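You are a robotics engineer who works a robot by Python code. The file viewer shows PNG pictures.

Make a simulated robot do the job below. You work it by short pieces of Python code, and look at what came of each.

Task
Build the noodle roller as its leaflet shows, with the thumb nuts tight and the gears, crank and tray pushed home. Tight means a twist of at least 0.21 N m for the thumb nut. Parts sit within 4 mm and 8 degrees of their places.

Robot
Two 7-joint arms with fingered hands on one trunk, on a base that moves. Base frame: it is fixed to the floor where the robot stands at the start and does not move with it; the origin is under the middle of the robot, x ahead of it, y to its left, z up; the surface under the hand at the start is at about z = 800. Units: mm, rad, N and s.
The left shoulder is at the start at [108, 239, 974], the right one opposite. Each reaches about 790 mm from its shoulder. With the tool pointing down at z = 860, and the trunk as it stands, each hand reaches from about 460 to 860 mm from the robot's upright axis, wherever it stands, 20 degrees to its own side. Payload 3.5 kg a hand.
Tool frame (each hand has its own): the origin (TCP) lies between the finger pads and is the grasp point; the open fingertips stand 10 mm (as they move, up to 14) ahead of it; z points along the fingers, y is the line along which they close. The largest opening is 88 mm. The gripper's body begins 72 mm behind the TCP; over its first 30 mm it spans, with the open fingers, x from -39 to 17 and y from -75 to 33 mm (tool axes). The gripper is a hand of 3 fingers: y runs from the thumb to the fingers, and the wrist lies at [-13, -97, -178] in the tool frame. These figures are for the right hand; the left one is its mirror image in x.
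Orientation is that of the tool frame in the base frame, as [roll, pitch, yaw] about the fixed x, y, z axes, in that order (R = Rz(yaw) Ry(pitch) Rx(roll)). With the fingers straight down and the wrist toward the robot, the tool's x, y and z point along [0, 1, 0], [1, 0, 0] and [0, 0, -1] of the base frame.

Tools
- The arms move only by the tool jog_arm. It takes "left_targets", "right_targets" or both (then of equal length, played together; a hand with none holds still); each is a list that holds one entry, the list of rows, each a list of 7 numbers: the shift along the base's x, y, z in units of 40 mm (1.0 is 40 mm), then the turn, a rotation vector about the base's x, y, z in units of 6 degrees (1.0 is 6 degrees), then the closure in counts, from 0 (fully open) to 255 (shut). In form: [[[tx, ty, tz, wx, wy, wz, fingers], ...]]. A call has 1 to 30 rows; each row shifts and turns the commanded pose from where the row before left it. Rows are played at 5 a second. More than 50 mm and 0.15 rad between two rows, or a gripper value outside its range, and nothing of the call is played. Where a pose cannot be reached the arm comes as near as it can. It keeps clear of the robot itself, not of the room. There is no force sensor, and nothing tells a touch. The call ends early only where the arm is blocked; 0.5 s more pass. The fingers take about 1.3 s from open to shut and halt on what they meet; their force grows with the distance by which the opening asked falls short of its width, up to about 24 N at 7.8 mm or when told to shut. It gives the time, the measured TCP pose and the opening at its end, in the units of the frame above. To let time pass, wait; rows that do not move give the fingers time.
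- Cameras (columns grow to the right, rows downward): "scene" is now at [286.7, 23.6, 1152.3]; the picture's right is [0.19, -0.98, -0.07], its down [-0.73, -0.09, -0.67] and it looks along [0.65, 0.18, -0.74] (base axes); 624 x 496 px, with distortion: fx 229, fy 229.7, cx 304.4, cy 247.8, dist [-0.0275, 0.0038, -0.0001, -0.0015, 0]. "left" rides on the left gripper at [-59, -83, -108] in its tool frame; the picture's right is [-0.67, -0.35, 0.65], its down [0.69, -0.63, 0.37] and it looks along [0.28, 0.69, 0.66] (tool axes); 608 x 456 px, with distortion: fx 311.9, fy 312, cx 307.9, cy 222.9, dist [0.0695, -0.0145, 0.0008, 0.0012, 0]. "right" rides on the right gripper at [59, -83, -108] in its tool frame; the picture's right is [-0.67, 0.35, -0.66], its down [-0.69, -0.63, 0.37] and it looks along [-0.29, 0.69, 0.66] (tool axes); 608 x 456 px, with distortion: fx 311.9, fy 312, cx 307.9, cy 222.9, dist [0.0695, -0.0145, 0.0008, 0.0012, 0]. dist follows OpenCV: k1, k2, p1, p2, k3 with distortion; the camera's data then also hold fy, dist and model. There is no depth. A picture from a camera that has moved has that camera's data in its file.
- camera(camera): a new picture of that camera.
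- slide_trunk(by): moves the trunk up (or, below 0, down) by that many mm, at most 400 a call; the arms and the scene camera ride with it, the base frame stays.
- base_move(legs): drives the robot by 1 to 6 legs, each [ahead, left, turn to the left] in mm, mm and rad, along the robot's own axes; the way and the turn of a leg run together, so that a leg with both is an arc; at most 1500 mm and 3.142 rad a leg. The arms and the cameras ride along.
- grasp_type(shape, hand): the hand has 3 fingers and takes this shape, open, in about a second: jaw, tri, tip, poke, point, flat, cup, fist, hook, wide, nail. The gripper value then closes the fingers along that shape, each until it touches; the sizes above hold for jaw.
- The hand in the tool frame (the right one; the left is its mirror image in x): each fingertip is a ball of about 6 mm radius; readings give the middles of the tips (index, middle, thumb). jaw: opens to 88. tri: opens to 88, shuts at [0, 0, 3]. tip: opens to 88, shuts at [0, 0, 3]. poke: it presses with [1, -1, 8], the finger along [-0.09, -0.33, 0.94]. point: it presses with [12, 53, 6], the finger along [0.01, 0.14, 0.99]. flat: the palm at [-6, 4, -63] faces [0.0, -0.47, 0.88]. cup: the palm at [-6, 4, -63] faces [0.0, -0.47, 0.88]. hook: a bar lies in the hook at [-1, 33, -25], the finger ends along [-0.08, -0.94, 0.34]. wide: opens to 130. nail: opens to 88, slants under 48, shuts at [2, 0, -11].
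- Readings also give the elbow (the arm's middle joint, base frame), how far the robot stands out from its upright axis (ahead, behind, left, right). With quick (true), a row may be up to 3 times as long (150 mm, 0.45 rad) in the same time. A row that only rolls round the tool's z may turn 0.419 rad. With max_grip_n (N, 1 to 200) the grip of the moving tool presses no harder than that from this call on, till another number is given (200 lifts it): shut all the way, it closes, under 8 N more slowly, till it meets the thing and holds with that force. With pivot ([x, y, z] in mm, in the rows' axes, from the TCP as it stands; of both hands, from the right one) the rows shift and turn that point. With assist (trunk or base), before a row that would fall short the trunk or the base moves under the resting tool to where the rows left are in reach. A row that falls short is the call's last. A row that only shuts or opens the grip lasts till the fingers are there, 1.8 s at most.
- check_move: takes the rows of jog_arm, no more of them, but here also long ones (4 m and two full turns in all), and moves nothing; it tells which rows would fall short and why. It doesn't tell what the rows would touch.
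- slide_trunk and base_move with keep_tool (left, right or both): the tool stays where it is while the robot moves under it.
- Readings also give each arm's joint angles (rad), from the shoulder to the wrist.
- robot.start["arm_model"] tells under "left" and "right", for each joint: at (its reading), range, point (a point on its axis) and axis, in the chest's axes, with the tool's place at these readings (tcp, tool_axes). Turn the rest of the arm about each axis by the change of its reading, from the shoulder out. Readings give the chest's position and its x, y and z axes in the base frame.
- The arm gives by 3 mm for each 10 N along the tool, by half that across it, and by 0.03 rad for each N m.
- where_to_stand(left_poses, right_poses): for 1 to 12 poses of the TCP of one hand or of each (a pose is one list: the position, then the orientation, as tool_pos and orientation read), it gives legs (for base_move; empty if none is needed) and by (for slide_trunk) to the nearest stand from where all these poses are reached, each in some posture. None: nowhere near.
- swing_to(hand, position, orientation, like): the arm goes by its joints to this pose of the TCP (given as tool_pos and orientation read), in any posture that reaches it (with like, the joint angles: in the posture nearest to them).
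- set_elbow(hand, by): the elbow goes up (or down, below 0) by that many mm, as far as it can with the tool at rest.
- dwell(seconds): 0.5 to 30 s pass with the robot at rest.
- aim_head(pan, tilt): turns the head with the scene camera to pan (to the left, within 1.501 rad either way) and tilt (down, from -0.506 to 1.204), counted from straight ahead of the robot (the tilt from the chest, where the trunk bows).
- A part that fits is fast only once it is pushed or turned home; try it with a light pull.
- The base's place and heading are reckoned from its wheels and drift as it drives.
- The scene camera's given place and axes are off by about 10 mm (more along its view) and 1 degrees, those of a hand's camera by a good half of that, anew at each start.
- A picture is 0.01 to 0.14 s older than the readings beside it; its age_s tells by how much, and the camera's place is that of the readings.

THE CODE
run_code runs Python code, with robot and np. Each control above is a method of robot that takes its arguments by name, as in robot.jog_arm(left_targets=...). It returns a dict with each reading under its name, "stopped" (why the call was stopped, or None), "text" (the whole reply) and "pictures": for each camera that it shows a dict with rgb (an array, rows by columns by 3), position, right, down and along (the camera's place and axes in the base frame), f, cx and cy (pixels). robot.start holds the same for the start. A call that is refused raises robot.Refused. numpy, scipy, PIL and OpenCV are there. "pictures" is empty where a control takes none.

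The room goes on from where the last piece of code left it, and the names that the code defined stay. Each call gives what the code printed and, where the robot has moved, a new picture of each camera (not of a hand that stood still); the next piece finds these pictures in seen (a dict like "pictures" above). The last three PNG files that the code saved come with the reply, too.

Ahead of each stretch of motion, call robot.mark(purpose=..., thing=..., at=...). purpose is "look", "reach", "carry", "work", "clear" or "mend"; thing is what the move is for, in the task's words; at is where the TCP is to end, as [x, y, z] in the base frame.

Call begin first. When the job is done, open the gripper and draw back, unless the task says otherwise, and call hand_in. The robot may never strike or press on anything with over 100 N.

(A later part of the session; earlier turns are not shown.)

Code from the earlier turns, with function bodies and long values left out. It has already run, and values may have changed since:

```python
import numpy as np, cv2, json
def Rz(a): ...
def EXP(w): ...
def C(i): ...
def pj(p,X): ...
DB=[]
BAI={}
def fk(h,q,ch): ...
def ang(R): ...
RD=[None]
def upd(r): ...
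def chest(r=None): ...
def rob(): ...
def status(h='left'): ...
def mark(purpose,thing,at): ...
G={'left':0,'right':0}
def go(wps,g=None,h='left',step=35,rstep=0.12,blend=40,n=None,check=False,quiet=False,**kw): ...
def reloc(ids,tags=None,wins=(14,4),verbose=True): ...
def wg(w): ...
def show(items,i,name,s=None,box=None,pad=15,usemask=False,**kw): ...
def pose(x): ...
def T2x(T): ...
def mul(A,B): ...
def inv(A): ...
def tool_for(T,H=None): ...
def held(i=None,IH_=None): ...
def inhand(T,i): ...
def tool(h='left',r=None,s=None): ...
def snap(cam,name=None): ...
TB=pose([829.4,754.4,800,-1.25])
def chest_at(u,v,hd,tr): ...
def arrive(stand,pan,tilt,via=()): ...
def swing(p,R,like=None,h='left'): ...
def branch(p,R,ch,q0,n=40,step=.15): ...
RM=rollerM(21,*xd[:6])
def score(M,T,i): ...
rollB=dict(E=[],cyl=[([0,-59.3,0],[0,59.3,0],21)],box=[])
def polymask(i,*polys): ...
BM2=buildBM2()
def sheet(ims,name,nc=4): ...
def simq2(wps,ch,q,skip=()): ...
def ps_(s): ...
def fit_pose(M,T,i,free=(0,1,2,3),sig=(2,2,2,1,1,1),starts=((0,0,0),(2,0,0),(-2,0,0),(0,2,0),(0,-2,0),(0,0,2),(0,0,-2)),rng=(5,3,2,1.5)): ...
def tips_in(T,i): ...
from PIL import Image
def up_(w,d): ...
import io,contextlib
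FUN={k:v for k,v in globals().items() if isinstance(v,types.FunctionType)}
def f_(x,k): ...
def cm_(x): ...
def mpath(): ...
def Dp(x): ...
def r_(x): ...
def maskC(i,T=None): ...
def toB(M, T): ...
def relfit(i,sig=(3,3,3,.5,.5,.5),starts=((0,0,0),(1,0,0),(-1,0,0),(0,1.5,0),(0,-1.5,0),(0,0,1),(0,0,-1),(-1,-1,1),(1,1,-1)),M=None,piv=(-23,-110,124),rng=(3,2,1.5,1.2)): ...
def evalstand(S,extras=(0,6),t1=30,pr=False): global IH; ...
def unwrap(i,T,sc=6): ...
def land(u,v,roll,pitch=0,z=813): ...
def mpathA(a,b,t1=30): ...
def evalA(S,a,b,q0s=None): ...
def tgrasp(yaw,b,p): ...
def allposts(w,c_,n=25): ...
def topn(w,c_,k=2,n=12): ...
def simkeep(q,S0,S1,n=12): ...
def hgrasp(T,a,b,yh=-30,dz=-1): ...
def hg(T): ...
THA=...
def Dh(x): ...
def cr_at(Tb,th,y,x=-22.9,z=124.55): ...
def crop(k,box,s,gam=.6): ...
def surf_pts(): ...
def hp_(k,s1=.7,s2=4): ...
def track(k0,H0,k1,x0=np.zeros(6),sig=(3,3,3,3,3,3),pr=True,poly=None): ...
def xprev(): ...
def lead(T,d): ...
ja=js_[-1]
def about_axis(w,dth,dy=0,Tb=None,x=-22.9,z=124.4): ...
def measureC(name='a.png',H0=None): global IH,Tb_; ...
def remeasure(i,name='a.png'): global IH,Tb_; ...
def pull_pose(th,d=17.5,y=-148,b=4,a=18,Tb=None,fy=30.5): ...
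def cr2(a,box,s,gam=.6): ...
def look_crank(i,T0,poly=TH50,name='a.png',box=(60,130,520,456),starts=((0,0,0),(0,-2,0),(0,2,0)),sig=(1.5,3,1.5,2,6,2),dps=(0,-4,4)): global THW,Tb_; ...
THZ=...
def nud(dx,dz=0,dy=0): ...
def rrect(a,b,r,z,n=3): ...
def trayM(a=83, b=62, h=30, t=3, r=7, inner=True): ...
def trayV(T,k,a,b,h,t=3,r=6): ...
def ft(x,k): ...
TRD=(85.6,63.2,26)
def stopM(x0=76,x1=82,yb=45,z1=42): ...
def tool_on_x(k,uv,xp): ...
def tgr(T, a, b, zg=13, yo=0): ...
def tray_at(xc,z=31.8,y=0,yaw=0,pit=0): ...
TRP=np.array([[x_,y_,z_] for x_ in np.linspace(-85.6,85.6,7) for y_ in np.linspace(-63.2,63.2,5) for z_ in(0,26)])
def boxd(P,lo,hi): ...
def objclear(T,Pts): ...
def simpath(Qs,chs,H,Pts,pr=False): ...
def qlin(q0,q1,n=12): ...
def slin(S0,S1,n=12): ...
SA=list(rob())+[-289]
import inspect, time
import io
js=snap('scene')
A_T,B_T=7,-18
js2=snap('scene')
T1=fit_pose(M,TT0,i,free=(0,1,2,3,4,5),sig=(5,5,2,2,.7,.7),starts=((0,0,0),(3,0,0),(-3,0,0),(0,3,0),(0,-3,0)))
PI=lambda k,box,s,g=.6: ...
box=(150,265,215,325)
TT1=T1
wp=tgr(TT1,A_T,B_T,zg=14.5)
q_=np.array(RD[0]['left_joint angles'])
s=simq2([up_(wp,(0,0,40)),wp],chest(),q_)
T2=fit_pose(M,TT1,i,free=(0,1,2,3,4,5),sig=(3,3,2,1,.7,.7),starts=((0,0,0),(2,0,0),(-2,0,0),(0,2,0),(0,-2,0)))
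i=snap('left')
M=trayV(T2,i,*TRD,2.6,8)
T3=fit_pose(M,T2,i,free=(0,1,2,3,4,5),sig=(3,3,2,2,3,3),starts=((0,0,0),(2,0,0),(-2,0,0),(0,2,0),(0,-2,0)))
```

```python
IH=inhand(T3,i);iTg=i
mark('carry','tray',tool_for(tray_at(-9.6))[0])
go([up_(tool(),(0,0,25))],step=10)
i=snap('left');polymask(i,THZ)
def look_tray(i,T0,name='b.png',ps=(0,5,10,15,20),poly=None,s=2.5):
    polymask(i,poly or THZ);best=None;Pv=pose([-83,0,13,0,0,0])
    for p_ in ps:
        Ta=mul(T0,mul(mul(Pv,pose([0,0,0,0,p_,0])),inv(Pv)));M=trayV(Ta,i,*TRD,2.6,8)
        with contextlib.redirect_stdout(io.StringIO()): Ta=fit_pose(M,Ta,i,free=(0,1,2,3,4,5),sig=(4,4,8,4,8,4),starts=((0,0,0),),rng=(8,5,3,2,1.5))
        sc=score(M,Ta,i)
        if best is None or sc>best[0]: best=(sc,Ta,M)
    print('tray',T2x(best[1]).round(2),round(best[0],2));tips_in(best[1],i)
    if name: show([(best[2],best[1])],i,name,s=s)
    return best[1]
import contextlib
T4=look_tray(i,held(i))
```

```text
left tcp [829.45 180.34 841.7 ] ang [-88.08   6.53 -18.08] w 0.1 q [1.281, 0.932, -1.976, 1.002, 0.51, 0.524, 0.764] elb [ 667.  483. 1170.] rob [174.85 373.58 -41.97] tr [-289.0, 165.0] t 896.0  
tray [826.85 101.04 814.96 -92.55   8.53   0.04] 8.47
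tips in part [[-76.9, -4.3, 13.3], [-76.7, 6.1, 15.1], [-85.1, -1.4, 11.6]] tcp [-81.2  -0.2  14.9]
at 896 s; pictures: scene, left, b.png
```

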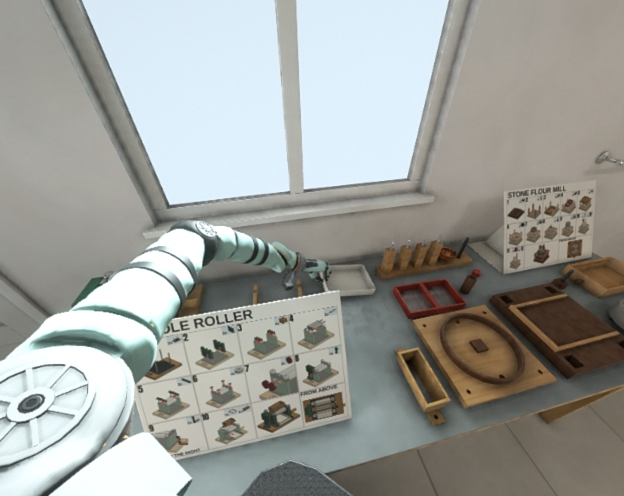

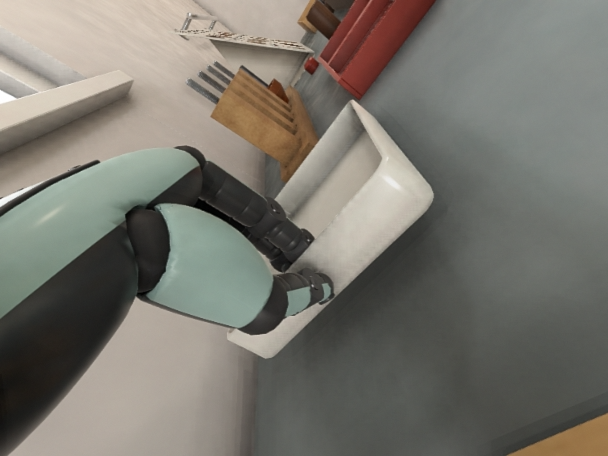

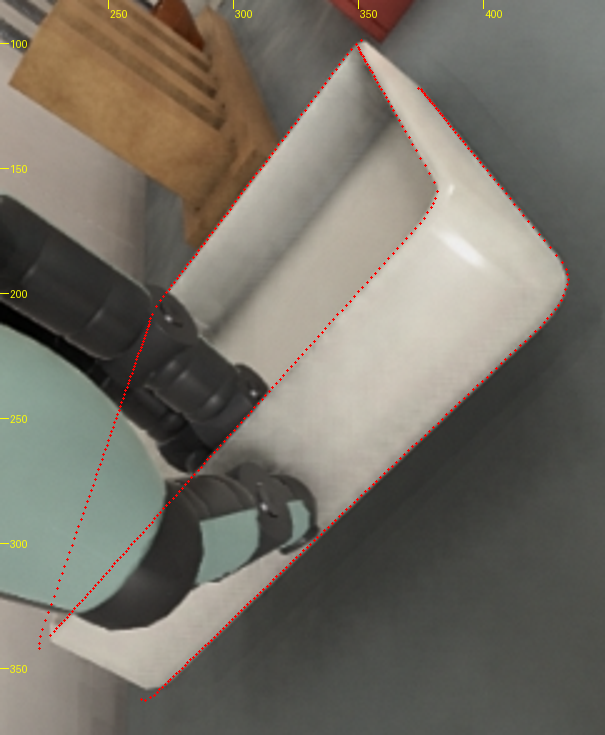

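```python
def pitch_(w,deg,T=None):
    ax=(T or held())[1][:,1].copy();ax[2]=0;ax/=np.linalg.norm(ax);return (w[0],EXP(-ax*np.radians(deg))@w[1])
IH=inhand(T4,i)
w=up_(pitch_(tool(),9),(0,-1,14));print(ang(w[1]))
s=simq2([w],chest(),np.array(RD[0]['left_joint angles']));print(ps_(s))
go([w],step=6,rstep=.05)
i=snap('left');T5=look_tray(i,held(i),ps=(0,5,10,15))
print('far end z',(T5[0]+T5[1][:,0]*85.6)[2])
```

```text
[-87.08   5.73 -27.16]
err 0.0 mar 0.62 j3 tv 0.2 {'leaf': 43, 'table': 26} q [1.18, 0.95, -1.83, 0.97, 0.54, 0.64, 0.61] elb [663.0, 499.0, 1154.0]
left tcp [830.3  178.53 855.4 ] ang [-87.11   5.67 -27.19] w 0.2 q [1.178, 0.974, -1.817, 1.004, 0.543, 0.63, 0.604] elb [ 666.  503. 1157.] rob [174.85 373.58 -41.97] tr [-289.0, 165.0] t 897.3  
tray [832.    99.01 838.52 -90.84   1.73   1.38] 7.98
tips in part [[-76.4, -5.8, 13.3], [-75.4, 10.4, 14.2], [-85.5, -1.4, 10.6]] tcp [-80.6  -1.5  14.7]
far end z 835.9336566439171
at 897 s; pictures: scene, left, b.png
```

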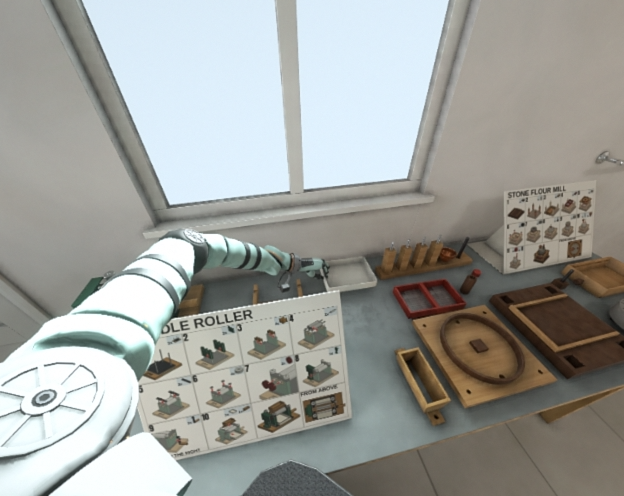

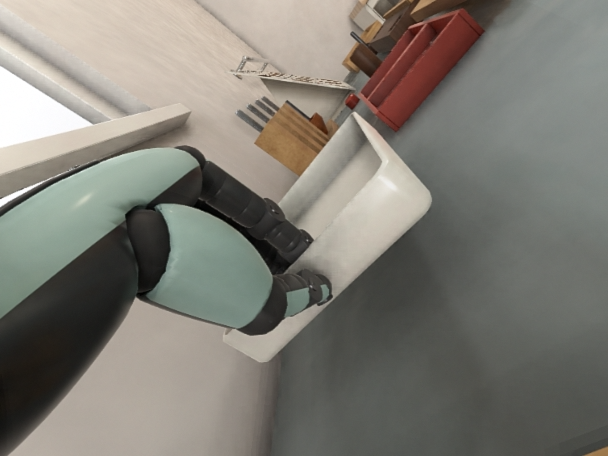

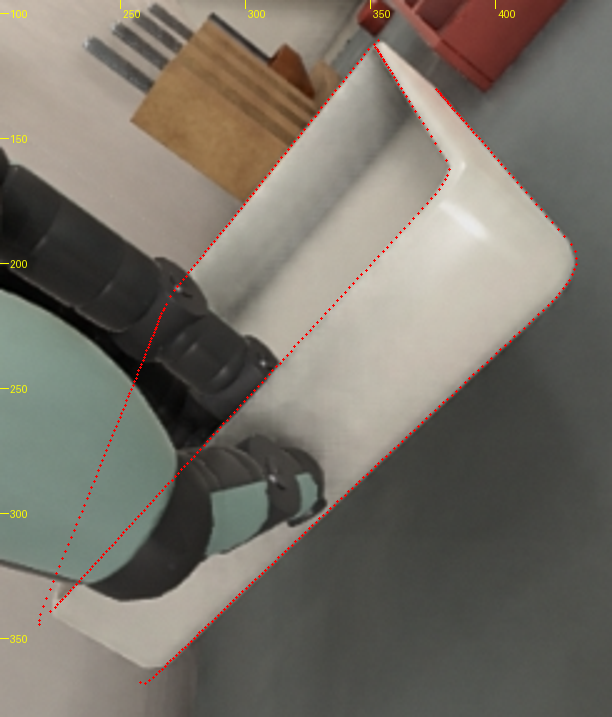

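```python
IH=inhand(T5,i);iT5=i
upd(robot.dwell(seconds=2))
i=snap('left');T6=look_tray(i,held(i),ps=(0,3,6))
print(T2x(mul(inv(held(i)),T6)).round(2))
d=np.abs(DB[i]['rgb'].astype(int)-DB[iT5]['rgb'].astype(int)).sum(2)
Image.fromarray(np.clip(d*3,0,255).astype(np.uint8)).resize((1216,912)).save('a.png')
```

```text
tray [830.96  99.09 839.65 -90.98   1.78   1.62] 8.28
tips in part [[-76.2, -5.3, 13.4], [-75.3, 10.9, 14.2], [-85.3, -0.9, 10.6]] tcp [-80.5  -0.9  14.8]
[-0.14 -0.66 -0.17 -0.11  0.06  0.12]
at 899 s; pictures: scene, b.png, a.png
```

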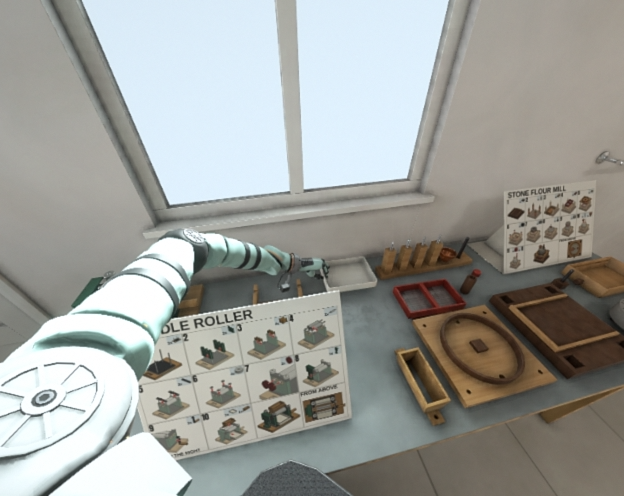

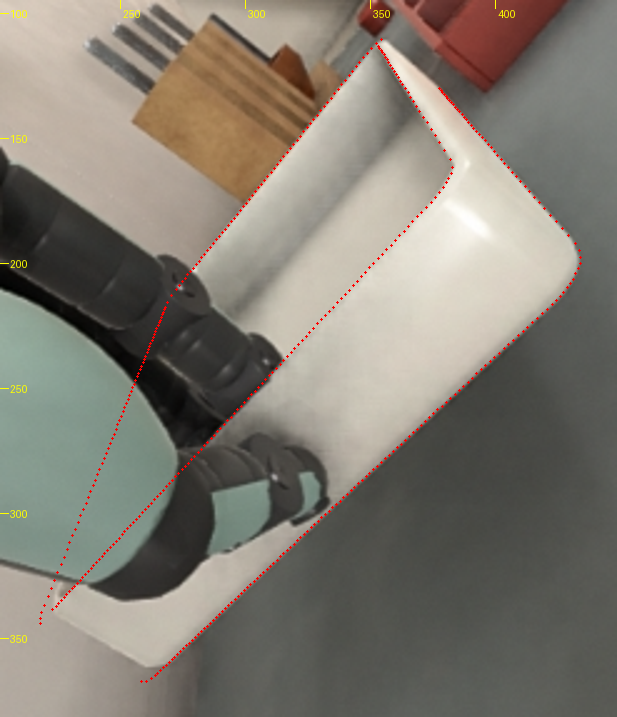

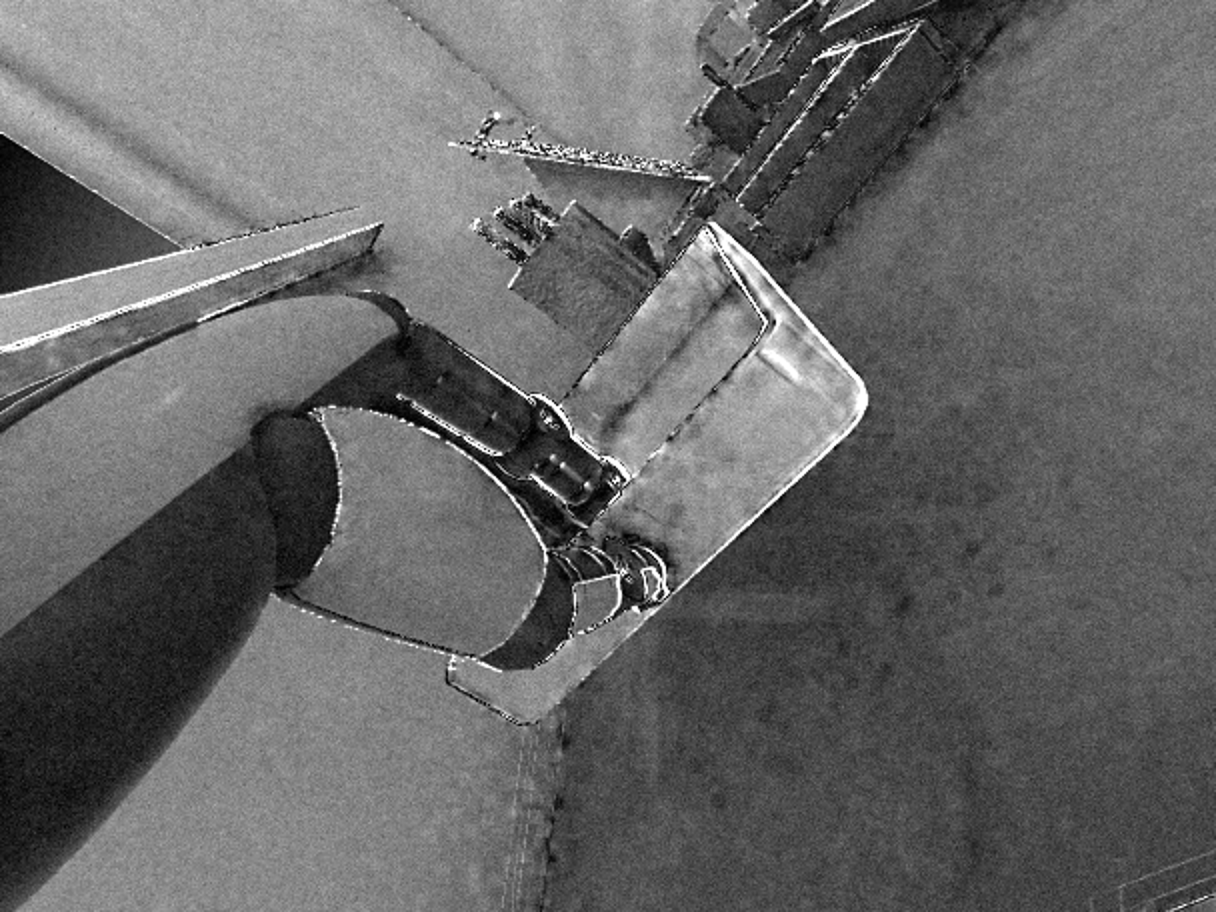

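```python
IH=inhand(T6,i);H_=IH
q_=np.array(RD[0]['left_joint angles']);w0=tool();Tl=held()
res=[];t0=time.time()
wl=tool_for(pose([Tl[0][0],Tl[0][1],1022,-90,0,0]))
s=simq2([wl],chest(),q_);ql=s['q'];print(ps_(s),'minq6',min(q[5] for q in s['Q']),wl[0],ang(wl[1]))
for S1 in ([10,680,-15,-289],[0,720,-18,-289],[-10,680,-15,-289],[-15,720,-16,-289],[-20,660,-12,-289],[10,740,-20,-289]):
    c1=chest_at(*S1);w1=fk('left',ql,c1)[:2]
    dcl=simpath([ql]*11,slin(SA,S1,10),H_,TRP)
    for (u,v,z,yaw) in ((630,800,1040,-35),(620,800,1060,-30),(610,810,1050,-25),(640,820,1050,-35),(630,830,1050,-28)):
        wt=(np.array([u,v,z],float),Rz(np.radians(yaw+90))@wl[1])
        for b in branch(*wt,c1,[1.4,1.34,-1.56,1.9,.76,-.8,1.4],n=3,step=.25):
            if b[2]<.2 or b[0][5]>-.55: continue
            cl,tl=simpath(qlin(ql,b[0],8),[c1]*9,H_,TRP)
            res.append((min(list(cl.values())+[70]),tl,0,S1,(u,v,z,yaw),b[0],cl,round(b[2],2),dcl))
print(time.time()-t0,len(res))
res.sort(key=lambda r:-(min(r[0],30)-r[1]*.5))
for r in res[:14]:
    c1=chest_at(*r[3]);wps=[tool_for(tray_at(-180,190,25,-4)),tool_for(tray_at(-172,120,5)),tool_for(tray_at(-165,40)),tool_for(tray_at(-90,34)),tool_for(tray_at(-9.6))]
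    s=simq2(wps,c1,r[5])
    print(r[0],r[1],r[3],r[4],r[5].round(2),r[6],r[8]);print('       ',ps_(s),simpath(s['Q'][:22],[c1]*22,H_,TRP))
```

```text
err 0.1 mar 0.54 j3 tv 0.5 {'leaf': 51, 'table': 43} q [1.63, 1.27, -2.02, 1.38, 0.47, 0.51, 0.95] elb [665.0, 545.0, 1286.0] minq6 0.5079824182167056 [ 830.02  179.61 1036.76] [-86.03   4.05 -28.97]
2.816192626953125 149
33 2 [-15, 720, -16, -289] (640, 820, 1050, -35) [ 1.17  1.36 -1.26  1.84  0.56 -0.59  1.38] {'o_asm': 33} ({'leaf': 41, 'asm': 57, 'o_asm': 52, 'o_leaf': 67, 'o_sill': 45}, 0)
        err 0.0 mar 0.44 j4 tv 2.5 {'leaf': 30, 'table': 21, 'asm': -10} q [1.15, 0.46, -1.45, 0.73, 0.27, -0.91, 2.02] elb [372.0, 911.0, 1093.0] ({'leaf': 30, 'table': 27, 'o_asm': 0, 'o_tab': 38}, 0)
36 2 [-15, 720, -16, -289] (640, 820, 1050, -35) [ 1.06  1.33 -1.1   1.83  0.64 -0.62  1.26] {'o_asm': 36} ({'leaf': 41, 'asm': 57, 'o_asm': 52, 'o_leaf': 67, 'o_sill': 45}, 0)
        err 0.0 mar 0.45 j4 tv 2.5 {'leaf': 30, 'table': 21, 'asm': -10} q [1.11, 0.45, -1.33, 0.73, 0.2, -0.91, 1.96] elb [368.0, 913.0, 1084.0] ({'leaf': 30, 'table': 27, 'o_asm': 0, 'o_tab': 38}, 0)
35 2 [-20, 660, -12, -289] (620, 800, 1060, -30) [ 1.2   1.37 -1.26  1.88  0.59 -0.65  1.41] {'o_asm': 35} ({'leaf': 31, 'asm': 63, 'o_asm': 52, 'o_leaf': 58, 'o_sill': 45}, 0)
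        err 0.0 mar 0.46 j4 tv 2.3 {'leaf': 30, 'table': 21, 'asm': -10} q [1.15, 0.48, -1.45, 0.7, 0.2, -0.77, 1.98] elb [353.0, 883.0, 1094.0] ({'leaf': 30, 'table': 25, 'o_asm': 0, 'o_tab': 35}, 0)
38 2 [-20, 660, -12, -289] (620, 800, 1060, -30) [ 1.07  1.34 -1.09  1.88  0.66 -0.69  1.3 ] {'o_asm': 38} ({'leaf': 31, 'asm': 63, 'o_asm': 52, 'o_leaf': 58, 'o_sill': 45}, 0)
        err 0.0 mar 0.46 j4 tv 2.2 {'leaf': 30, 'table': 21, 'asm': -10} q [1.11, 0.47, -1.32, 0.7, 0.14, -0.77, 1.9] elb [349.0, 885.0, 1085.0] ({'leaf': 30, 'table': 25, 'o_asm': 0, 'o_tab': 35}, 0)
31 2 [-20, 660, -12, -289] (630, 830, 1050, -28) [ 1.15  1.4  -1.25  1.83  0.55 -0.59  1.42] {'o_asm': 31} ({'leaf': 31, 'asm': 63, 'o_asm': 52, 'o_leaf': 58, 'o_sill': 45}, 0)
        err 0.0 mar 0.46 j4 tv 2.3 {'leaf': 30, 'table': 21, 'asm': -10} q [1.14, 0.48, -1.43, 0.7, 0.19, -0.77, 1.97] elb [352.0, 883.0, 1093.0] ({'leaf': 30, 'table': 25, 'o_asm': 0, 'o_tab': 35}, 0)
35 2 [-20, 660, -12, -289] (630, 830, 1050, -28) [ 1.04  1.37 -1.09  1.83  0.62 -0.63  1.3 ] {'o_asm': 35} ({'leaf': 31, 'asm': 63, 'o_asm': 52, 'o_leaf': 58, 'o_sill': 45}, 0)
        err 0.0 mar 0.47 j4 tv 2.3 {'leaf': 30, 'table': 21, 'asm': -10} q [1.1, 0.47, -1.31, 0.7, 0.13, -0.77, 1.89] elb [348.0, 885.0, 1084.0] ({'leaf': 30, 'table': 25, 'o_asm': 0, 'o_tab': 35}, 0)
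30 3 [10, 680, -15, -289] (640, 820, 1050, -35) [ 1.    1.45 -1.09  1.93  0.59 -0.55  1.29] {'o_asm': 30} ({'leaf': 49, 'asm': 54, 'o_asm': 52, 'o_sill': 45}, 0)
        err 0.0 mar 0.33 j4 tv 2.4 {'leaf': 30, 'table': 21, 'asm': -10} q [1.03, 0.62, -1.3, 1.02, 0.2, -1.03, 2.0] elb [386.0, 934.0, 1083.0] ({'leaf': 30, 'table': 27, 'o_asm': 0, 'o_tab': 38}, 0)
32 3 [-20, 660, -12, -289] (620, 800, 1060, -30) [ 1.32  1.38 -1.42  1.88  0.51 -0.62  1.53] {'o_asm': 32} ({'leaf': 31, 'asm': 63, 'o_asm': 52, 'o_leaf': 58, 'o_sill': 45}, 0)
        err 0.0 mar 0.45 j4 tv 2.3 {'leaf': 30, 'table': 21, 'asm': -10} q [1.19, 0.48, -1.57, 0.7, 0.26, -0.77, 2.05] elb [357.0, 880.0, 1102.0] ({'leaf': 30, 'table': 25, 'o_asm': 0, 'o_tab': 35}, 0)
32 3 [-20, 660, -12, -289] (620, 800, 1060, -30) [ 1.32  1.38 -1.42  1.88  0.51 -0.62  1.53] {'o_asm': 32} ({'leaf': 31, 'asm': 63, 'o_asm': 52, 'o_leaf': 58, 'o_sill': 45}, 0)
        err 0.0 mar 0.45 j4 tv 2.3 {'leaf': 30, 'table': 21, 'asm': -10} q [1.19, 0.48, -1.57, 0.7, 0.26, -0.77, 2.05] elb [357.0, 880.0, 1102.0] ({'leaf': 30, 'table': 25, 'o_asm': 0, 'o_tab': 35}, 0)
29 3 [-15, 720, -16, -289] (640, 820, 1050, -35) [ 1.29  1.37 -1.41  1.84  0.48 -0.56  1.51] {'o_asm': 29} ({'leaf': 41, 'asm': 57, 'o_asm': 52, 'o_leaf': 67, 'o_sill': 45}, 0)
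        err 0.0 mar 0.44 j4 tv 2.5 {'leaf': 30, 'table': 21, 'asm': -10} q [1.19, 0.46, -1.57, 0.73, 0.34, -0.91, 2.09] elb [375.0, 907.0, 1102.0] ({'leaf': 30, 'table': 27, 'o_asm': 0, 'o_tab': 38}, 0)
29 3 [-15, 720, -16, -289] (640, 820, 1050, -35) [ 1.29  1.37 -1.41  1.84  0.48 -0.56  1.51] {'o_asm': 29} ({'leaf': 41, 'asm': 57, 'o_asm': 52, 'o_leaf': 67, 'o_sill': 45}, 0)
        err 0.0 mar 0.44 j4 tv 2.5 {'leaf': 30, 'table': 21, 'asm': -10} q [1.19, 0.46, -1.57, 0.73, 0.34, -0.91, 2.09] elb [375.0, 907.0, 1102.0] ({'leaf': 30, 'table': 27, 'o_asm': 0, 'o_tab': 38}, 0)
29 4 [-20, 660, -12, -289] (620, 800, 1060, -30) [ 1.44  1.39 -1.58  1.88  0.44 -0.6   1.65] {'o_asm': 29} ({'leaf': 31, 'asm': 63, 'o_asm': 52, 'o_leaf': 58, 'o_sill': 45}, 0)
        err 0.0 mar 0.45 j4 tv 2.3 {'leaf': 30, 'table': 21, 'asm': -10} q [1.23, 0.48, -1.7, 0.7, 0.32, -0.77, 2.12] elb [360.0, 876.0, 1110.0] ({'leaf': 30, 'table': 25, 'o_asm': 0, 'o_tab': 35}, 0)
28 3 [-10, 680, -15, -289] (620, 800, 1060, -30) [ 1.04  1.39 -1.07  1.97  0.62 -0.78  1.42] {'o_asm': 28} ({'leaf': 38, 'asm': 60, 'o_asm': 52, 'o_leaf': 62, 'o_sill': 45}, 0)
        err 0.0 mar 0.39 j4 tv 2.2 {'leaf': 30, 'table': 21, 'asm': -10} q [1.08, 0.56, -1.34, 0.87, 0.19, -0.92, 1.98] elb [370.0, 914.0, 1087.0] ({'leaf': 30, 'table': 25, 'o_asm': 0, 'o_tab': 35}, 0)
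28 3 [-20, 660, -12, -289] (630, 830, 1050, -28) [ 1.27  1.41 -1.41  1.84  0.47 -0.57  1.54] {'o_asm': 28} ({'leaf': 31, 'asm': 63, 'o_asm': 52, 'o_leaf': 58, 'o_sill': 45}, 0)
        err 0.0 mar 0.46 j4 tv 2.3 {'leaf': 30, 'table': 21, 'asm': -10} q [1.18, 0.48, -1.56, 0.7, 0.25, -0.77, 2.04] elb [356.0, 881.0, 1101.0] ({'leaf': 30, 'table': 25, 'o_asm': 0, 'o_tab': 35}, 0)
at 899 s; pictures: none, as the robot has not moved
```

```python
go([wl],step=30)
i=snap('left');T7=look_tray(i,held(i),ps=(0,3,6),name=None);print(T2x(mul(inv(held(i)),T7)).round(2))
ql=np.array(RD[0]['left_joint angles']);S1=[5,690,-16,-289]
cl,_=simpath([ql]*13,slin(SA,S1,12),IH,TRP);print(cl)
assert min(cl.values())>35 and abs(T2x(T7)[4])<4
j=arrive(S1[:3],None,None);status()
```

```text
left tcp [ 829.13  179.28 1037.4 ] ang [-86.02   4.13 -28.91] w 0.2 q [1.655, 1.281, -2.04, 1.412, 0.496, 0.49, 0.937] elb [ 665.  549. 1290.] rob [174.85 373.58 -41.97] tr [-289.0, 165.0] t 901.2  
tray [ 830.68   96.76 1017.69  -89.64    1.47    2.74] 5.35
tips in part [[-78.8, -6.6, 14.9], [-77.2, 6.3, 15.5], [-87.5, -1.0, 11.8]] tcp [-82.8  -0.9  16. ]
[ 1.86  1.14 -3.16  0.28  1.34  2.72]
{'leaf': 46, 'asm': 60, 'o_asm': 56, 'o_sill': 49}
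robot [  3.36 688.16 -16.24] None
Traceback (most recent call last):
  File "code523", line 6, in <module>
    j=arrive(S1[:3],None,None);status()
  File "code83", line 5, in arrive
    j=snap('scene');reloc([j],wins=(20,8,4),verbose=False);print('at',rob(),'n',(BAI['oi']==j).sum());return j
                    ~~~~~^^^^^^^^^^^^^^^^^^^^^^^^^^^^^^^^^
  File "code17", line 7, in reloc
    k=track(i,win=w,tags=tags,th=0.88)
TypeError: track() got an unexpected keyword argument 'win'
at 904 s; pictures: scene, right, left
```

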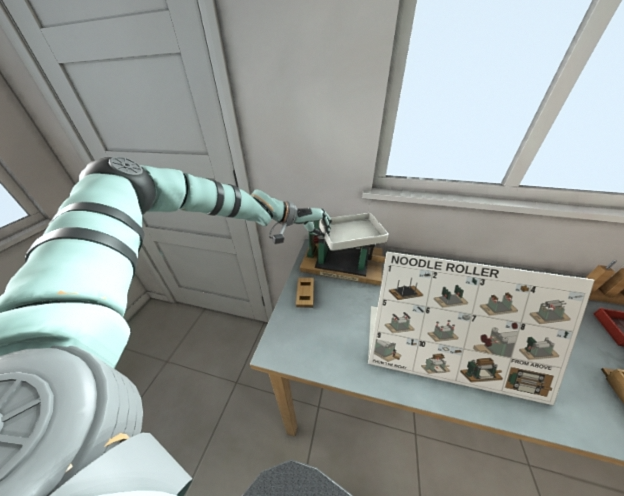

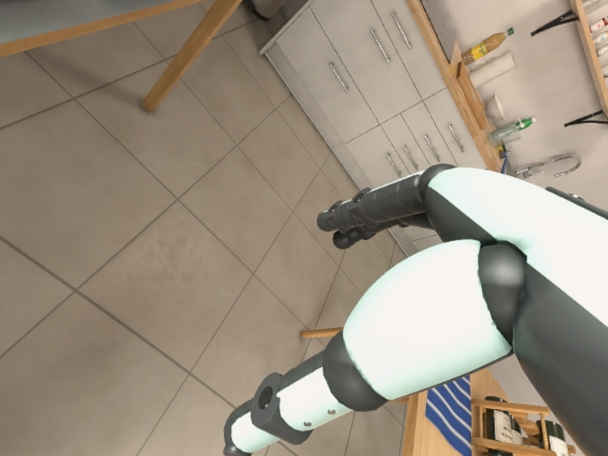

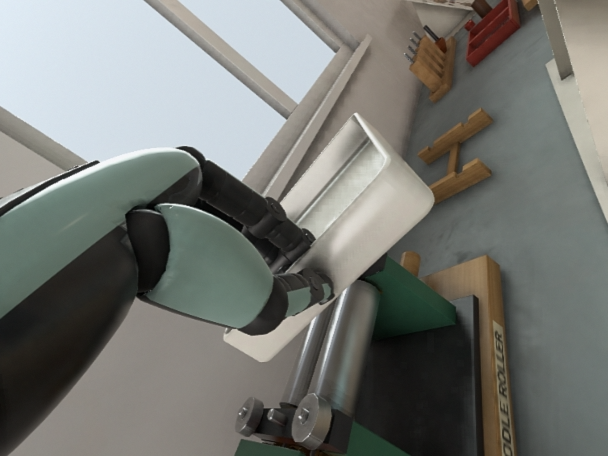

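```python
track_ih=track;track=FUN['track']
j=max(k for k in range(len(DB)) if DB[k].get('cam',DB[k].get('name'))=='scene') if False else None
j=snap('scene')
try:
    reloc([j],wins=(20,8,4),verbose=False);print('at',rob(),'n',(BAI['oi']==j).sum())
except Exception as e:
    import traceback;traceback.print_exc()
status()
show([(BM2,TB)],j,'a.png',s=6)
```

```text
at [  1.37 692.81 -16.19] n 346
left tcp [ 677.39  802.39 1037.6 ] ang [-60.3    4.13 -28.97] w 0.2 q [1.653, 1.283, -2.039, 1.412, 0.496, 0.492, 0.935] elb [ 372. 1062. 1288.] rob [  1.37 692.81 -16.19] tr [-290.0, 165.0] t 904.0
at 904 s; pictures: a.png
```

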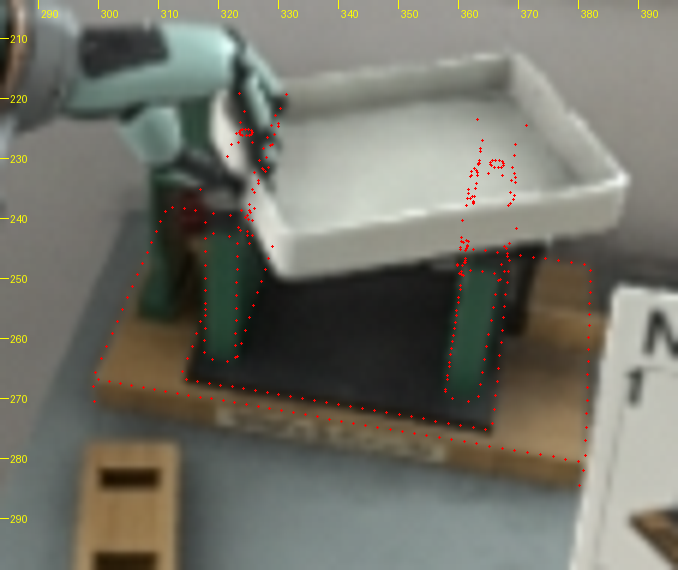

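```python
i=snap('left');iTa=i
T8=look_tray(i,held(i),ps=(0,3),name=None);print(T2x(mul(inv(held(i)),T8)).round(2))
def traypoly(i,T,g=4):
    P=np.array([[a*85.6,b*63.2,c] for a in(-1,1) for b in(-1,1) for c in(0,26)]);U=pj(C(i),T[0]+P@T[1].T);c=U.mean(0);U=U+(U-c)/np.linalg.norm(U-c,axis=1)[:,None]*g
    return cv2.convexHull(U.astype(np.int32))[:,0].tolist()
polymask(i,THZ,traypoly(i,held(i)))
Tb_=relfit(i,piv=(-60,0,80),rng=(6,4,2,1.5))
print(type(RM),RM.keys() if isinstance(RM,dict) else '')
def rollM(x,z=124.3,r=21,L=62):
    return dict(E=[])
show([(BM2,Tb_)],i,'b.png',s=4,box=(220,230,520,456))
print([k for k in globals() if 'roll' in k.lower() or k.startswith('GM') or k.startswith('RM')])
```

```text
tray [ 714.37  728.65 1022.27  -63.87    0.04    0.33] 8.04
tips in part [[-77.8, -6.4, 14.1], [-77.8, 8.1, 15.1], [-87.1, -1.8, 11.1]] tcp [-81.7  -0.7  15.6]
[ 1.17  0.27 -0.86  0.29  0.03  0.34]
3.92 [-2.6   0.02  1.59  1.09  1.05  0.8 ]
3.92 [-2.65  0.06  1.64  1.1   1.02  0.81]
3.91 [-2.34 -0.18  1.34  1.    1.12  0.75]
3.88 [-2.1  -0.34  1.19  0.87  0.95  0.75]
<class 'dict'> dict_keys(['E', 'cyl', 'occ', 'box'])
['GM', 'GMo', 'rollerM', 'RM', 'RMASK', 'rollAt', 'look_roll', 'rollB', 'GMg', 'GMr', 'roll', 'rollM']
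at 904 s; pictures: b.png
```

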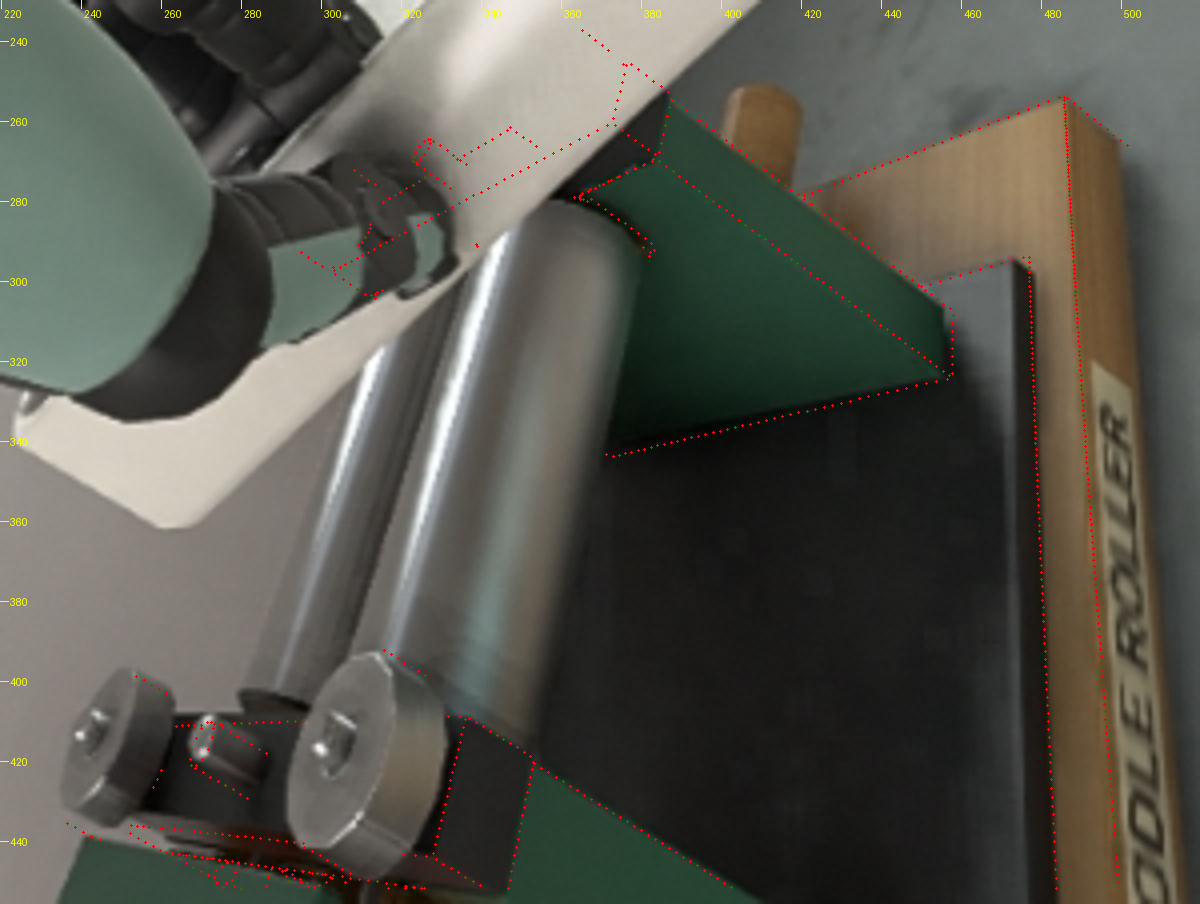

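```python
Tf=mul(Tb_,pose([-22.8,0,124.3,0,0,0]));Trr=mul(Tb_,pose([22.8,0,124.3,0,0,0]))
show([(rollB,Tf),(rollB,Trr),(rollB,mul(Tf,pose([0,0,-11,0,0,0])))][:2],i,'b.png',s=4,box=(220,230,520,456))
q_=np.array(RD[0]['left_joint angles']);c1=chest();w1=tool();print(T2x(held()).round(1))
res=[]
for (u,v,z,yaw) in ((630,800,1040,-35),(620,800,1060,-30),(610,810,1050,-25),(640,820,1050,-35),(630,830,1050,-28),(630,810,1050,-32)):
    wt=(np.array([u,v,z],float),Rz(np.radians(yaw+90))@wl[1])
    for b in branch(*wt,c1,[1.2,1.34,-1.26,1.9,.6,-.7,1.4],n=3,step=.2):
        if b[2]<.2 or b[0][5]>-.58: continue
        cl,tl=simpath(qlin(q_,b[0],8),[c1]*9,IH,TRP)
        res.append((min(list(cl.values())+[70]),tl,wt,(u,v,z,yaw),b[0],cl,round(b[2],2)))
res.sort(key=lambda r:-(min(r[0],33)-r[1]*.5))
for r in res[:6]:
    wps=[tool_for(tray_at(-185,175,20,-4)),tool_for(tray_at(-178,110,3)),tool_for(tray_at(-178,45))]
    s=simq2(wps,c1,r[4])
    print(r[0],r[1],r[3],r[4].round(2),r[5]);print('       ',ps_(s),simpath(s['Q'],[c1]*len(s['Q']),IH,TRP))
```

```text
[ 713.6  729.6 1023.1  -64.2    0.    -0. ]
36 3 (640, 820, 1050, -35) [ 0.92  1.42 -0.98  1.91  0.65 -0.6   1.22] {'o_asm': 36}
        err 0.0 mar 0.36 j4 tv 1.5 {'leaf': 48, 'table': 34} q [0.67, 0.77, -1.08, 1.8, 0.22, -1.67, 2.1] elb [323.0, 1025.0, 1033.0] ({'leaf': 48, 'table': 34, 'o_asm': 13, 'o_tab': 45}, 0)
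26 3 (630, 810, 1050, -32) [ 0.9   1.39 -0.94  1.97  0.62 -0.75  1.34] {'o_asm': 26}
        err 0.0 mar 0.36 j4 tv 1.4 {'leaf': 48, 'table': 34} q [0.67, 0.78, -1.1, 1.8, 0.22, -1.68, 2.11] elb [324.0, 1025.0, 1035.0] ({'leaf': 48, 'table': 34, 'o_asm': 13, 'o_tab': 45}, 0)
26 4 (620, 800, 1060, -30) [ 0.91  1.38 -0.92  2.03  0.64 -0.88  1.41] {'o_asm': 26, 'o_leaf': 67}
        err 0.0 mar 0.35 j4 tv 1.2 {'leaf': 48, 'table': 34} q [0.69, 0.78, -1.11, 1.81, 0.23, -1.68, 2.13] elb [327.0, 1025.0, 1038.0] ({'leaf': 48, 'table': 34, 'o_asm': 13, 'o_tab': 45}, 0)
25 4 (620, 800, 1060, -30) [ 1.01  1.41 -1.06  2.03  0.6  -0.85  1.49] {'o_asm': 25}
        err 0.0 mar 0.35 j4 tv 1.3 {'leaf': 48, 'table': 34} q [0.76, 0.81, -1.22, 1.81, 0.29, -1.71, 2.22] elb [341.0, 1024.0, 1055.0] ({'leaf': 48, 'table': 34, 'o_asm': 13, 'o_tab': 45}, 0)
24 4 (630, 810, 1050, -32) [ 0.99  1.42 -1.07  1.97  0.56 -0.72  1.43] {'o_asm': 24}
        err 0.0 mar 0.35 j4 tv 1.4 {'leaf': 48, 'table': 34} q [0.75, 0.81, -1.2, 1.81, 0.28, -1.7, 2.2] elb [338.0, 1024.0, 1052.0] ({'leaf': 48, 'table': 34, 'o_asm': 13, 'o_tab': 45}, 0)
23 3 (630, 800, 1040, -35) [ 0.89  1.36 -0.96  1.94  0.6  -0.68  1.29] {'o_asm': 23}
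        err 0.0 mar 0.36 j4 tv 1.4 {'leaf': 48, 'table': 34} q [0.66, 0.77, -1.08, 1.8, 0.21, -1.67, 2.09] elb [322.0, 1025.0, 1032.0] ({'leaf': 48, 'table': 34, 'o_asm': 13, 'o_tab': 45}, 0)
at 904 s; pictures: b.png
```

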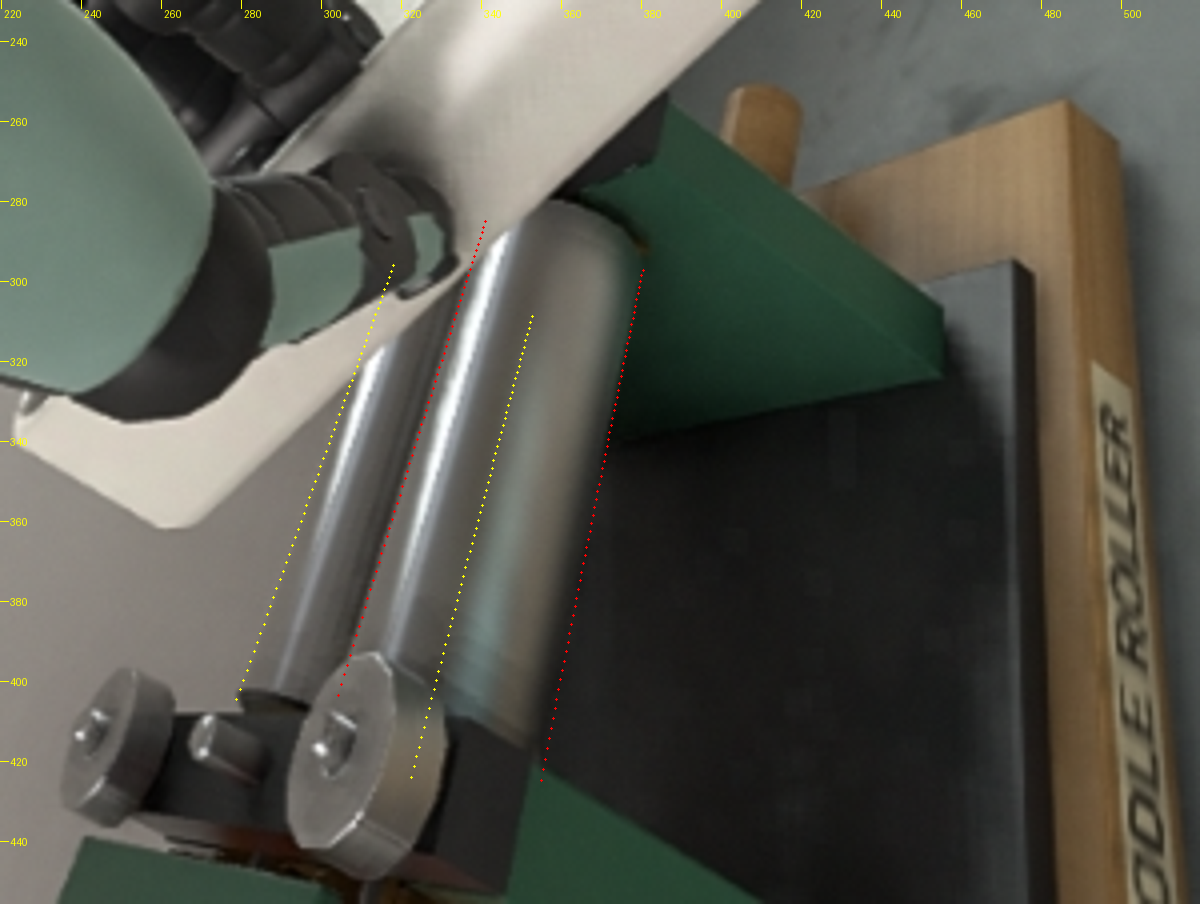

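```python
r0=res[0]
swing(r0[2][0],r0[2][1],r0[4])
q_=np.array(RD[0]['left_joint angles'])
wps=[tool_for(tray_at(-185,175,20,-4)),tool_for(tray_at(-180,110,3)),tool_for(tray_at(-178,48))]
s=simq2(wps,chest(),q_);cl=simpath(s['Q'],[chest()]*len(s['Q']),IH,TRP);print(ps_(s),cl)
assert q_[5]<-.5 and min(cl[0].values())>=10
go(wps,step=28,rstep=.1)
i=snap('left');j=snap('scene')
```

```text
left tcp [ 640.79  820.47 1050.7 ] ang [-30.9    3.9  -29.03] w 0.2 q [0.892, 1.426, -0.946, 1.93, 0.644, -0.616, 1.232] elb [ 320. 1136. 1211.] rob [  1.45 692.69 -16.19] tr [-290.0, 165.0] t 905.7  
err 0.0 mar 0.35 j4 tv 1.5 {'leaf': 49, 'table': 37} q [0.66, 0.77, -1.07, 1.82, 0.22, -1.68, 2.09] elb [322.0, 1026.0, 1032.0] ({'leaf': 49, 'table': 37, 'o_asm': 16, 'o_tab': 48}, 0)
left tcp [569.15 757.86 861.2 ] ang [  2.79   4.07 -28.57] w 0.2 q [0.63, 0.761, -1.04, 1.831, 0.208, -1.686, 2.066] elb [ 320. 1027. 1027.] rob [  1.45 692.69 -16.19] tr [-290.0, 165.0] t 908.4
at 908 s; pictures: scene, left
```

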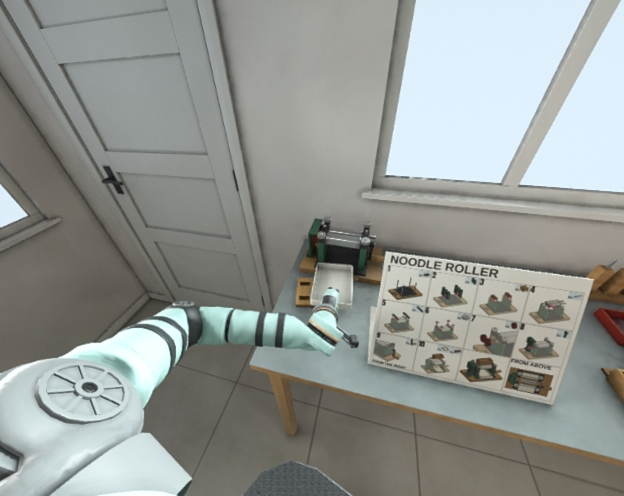

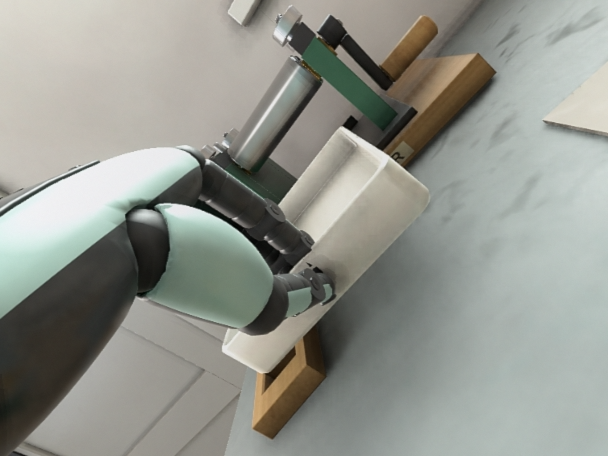

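```python
iTb=i
T9=look_tray(i,held(i),ps=(-3,0,3),name=None);print(T2x(mul(inv(held(i)),T9)).round(2))
polymask(i,THZ,traypoly(i,T9))
Tb_=relfit(i,piv=(-60,0,60),rng=(6,4,2,1.5))
print('tray in base',T2x(mul(inv(Tb_),T9)).round(2))
show([(BM2,Tb_),(trayV(T9,i,*TRD,2.6,8),T9)],i,'b.png',s=3.5,box=(190,0,520,390))
reloc([j],wins=(8,4),verbose=False)
show([(BM2,TB),(trayV(T9,j,*TRD,2.6,8),T9)],j,'a.png',s=9,box=(290,205,400,320))
print(DB[i]['rd']['left_fingertips'])
```

```text
tray [654.52 762.39 838.64   4.52   2.29  -0.37] 6.35
tips in part [[-82.6, -2.1, 16.9], [-82.4, 11.5, 18.1], [-90.8, 2.3, 13.4]] tcp [-85.8   2.3  18.8]
[ 4.4   4.99 -6.88  5.65  1.9  -0.46]
5.84 [ 0.42 -0.32  0.81  0.12  0.62  0.22]
5.84 [ 0.45 -0.32  0.8   0.11  0.62  0.21]
5.84 [ 0.37 -0.32  0.81  0.11  0.64  0.2 ]
5.84 [ 0.37 -0.32  0.8   0.11  0.64  0.2 ]
tray in base [-175.17    4.65   36.56    5.64    1.69   -0.65]
[[-4.5, 2.0, 3.0], [9.2, 1.9, 2.9], [-0.6, -7.1, 2.1]]
at 908 s; pictures: b.png, a.png
```

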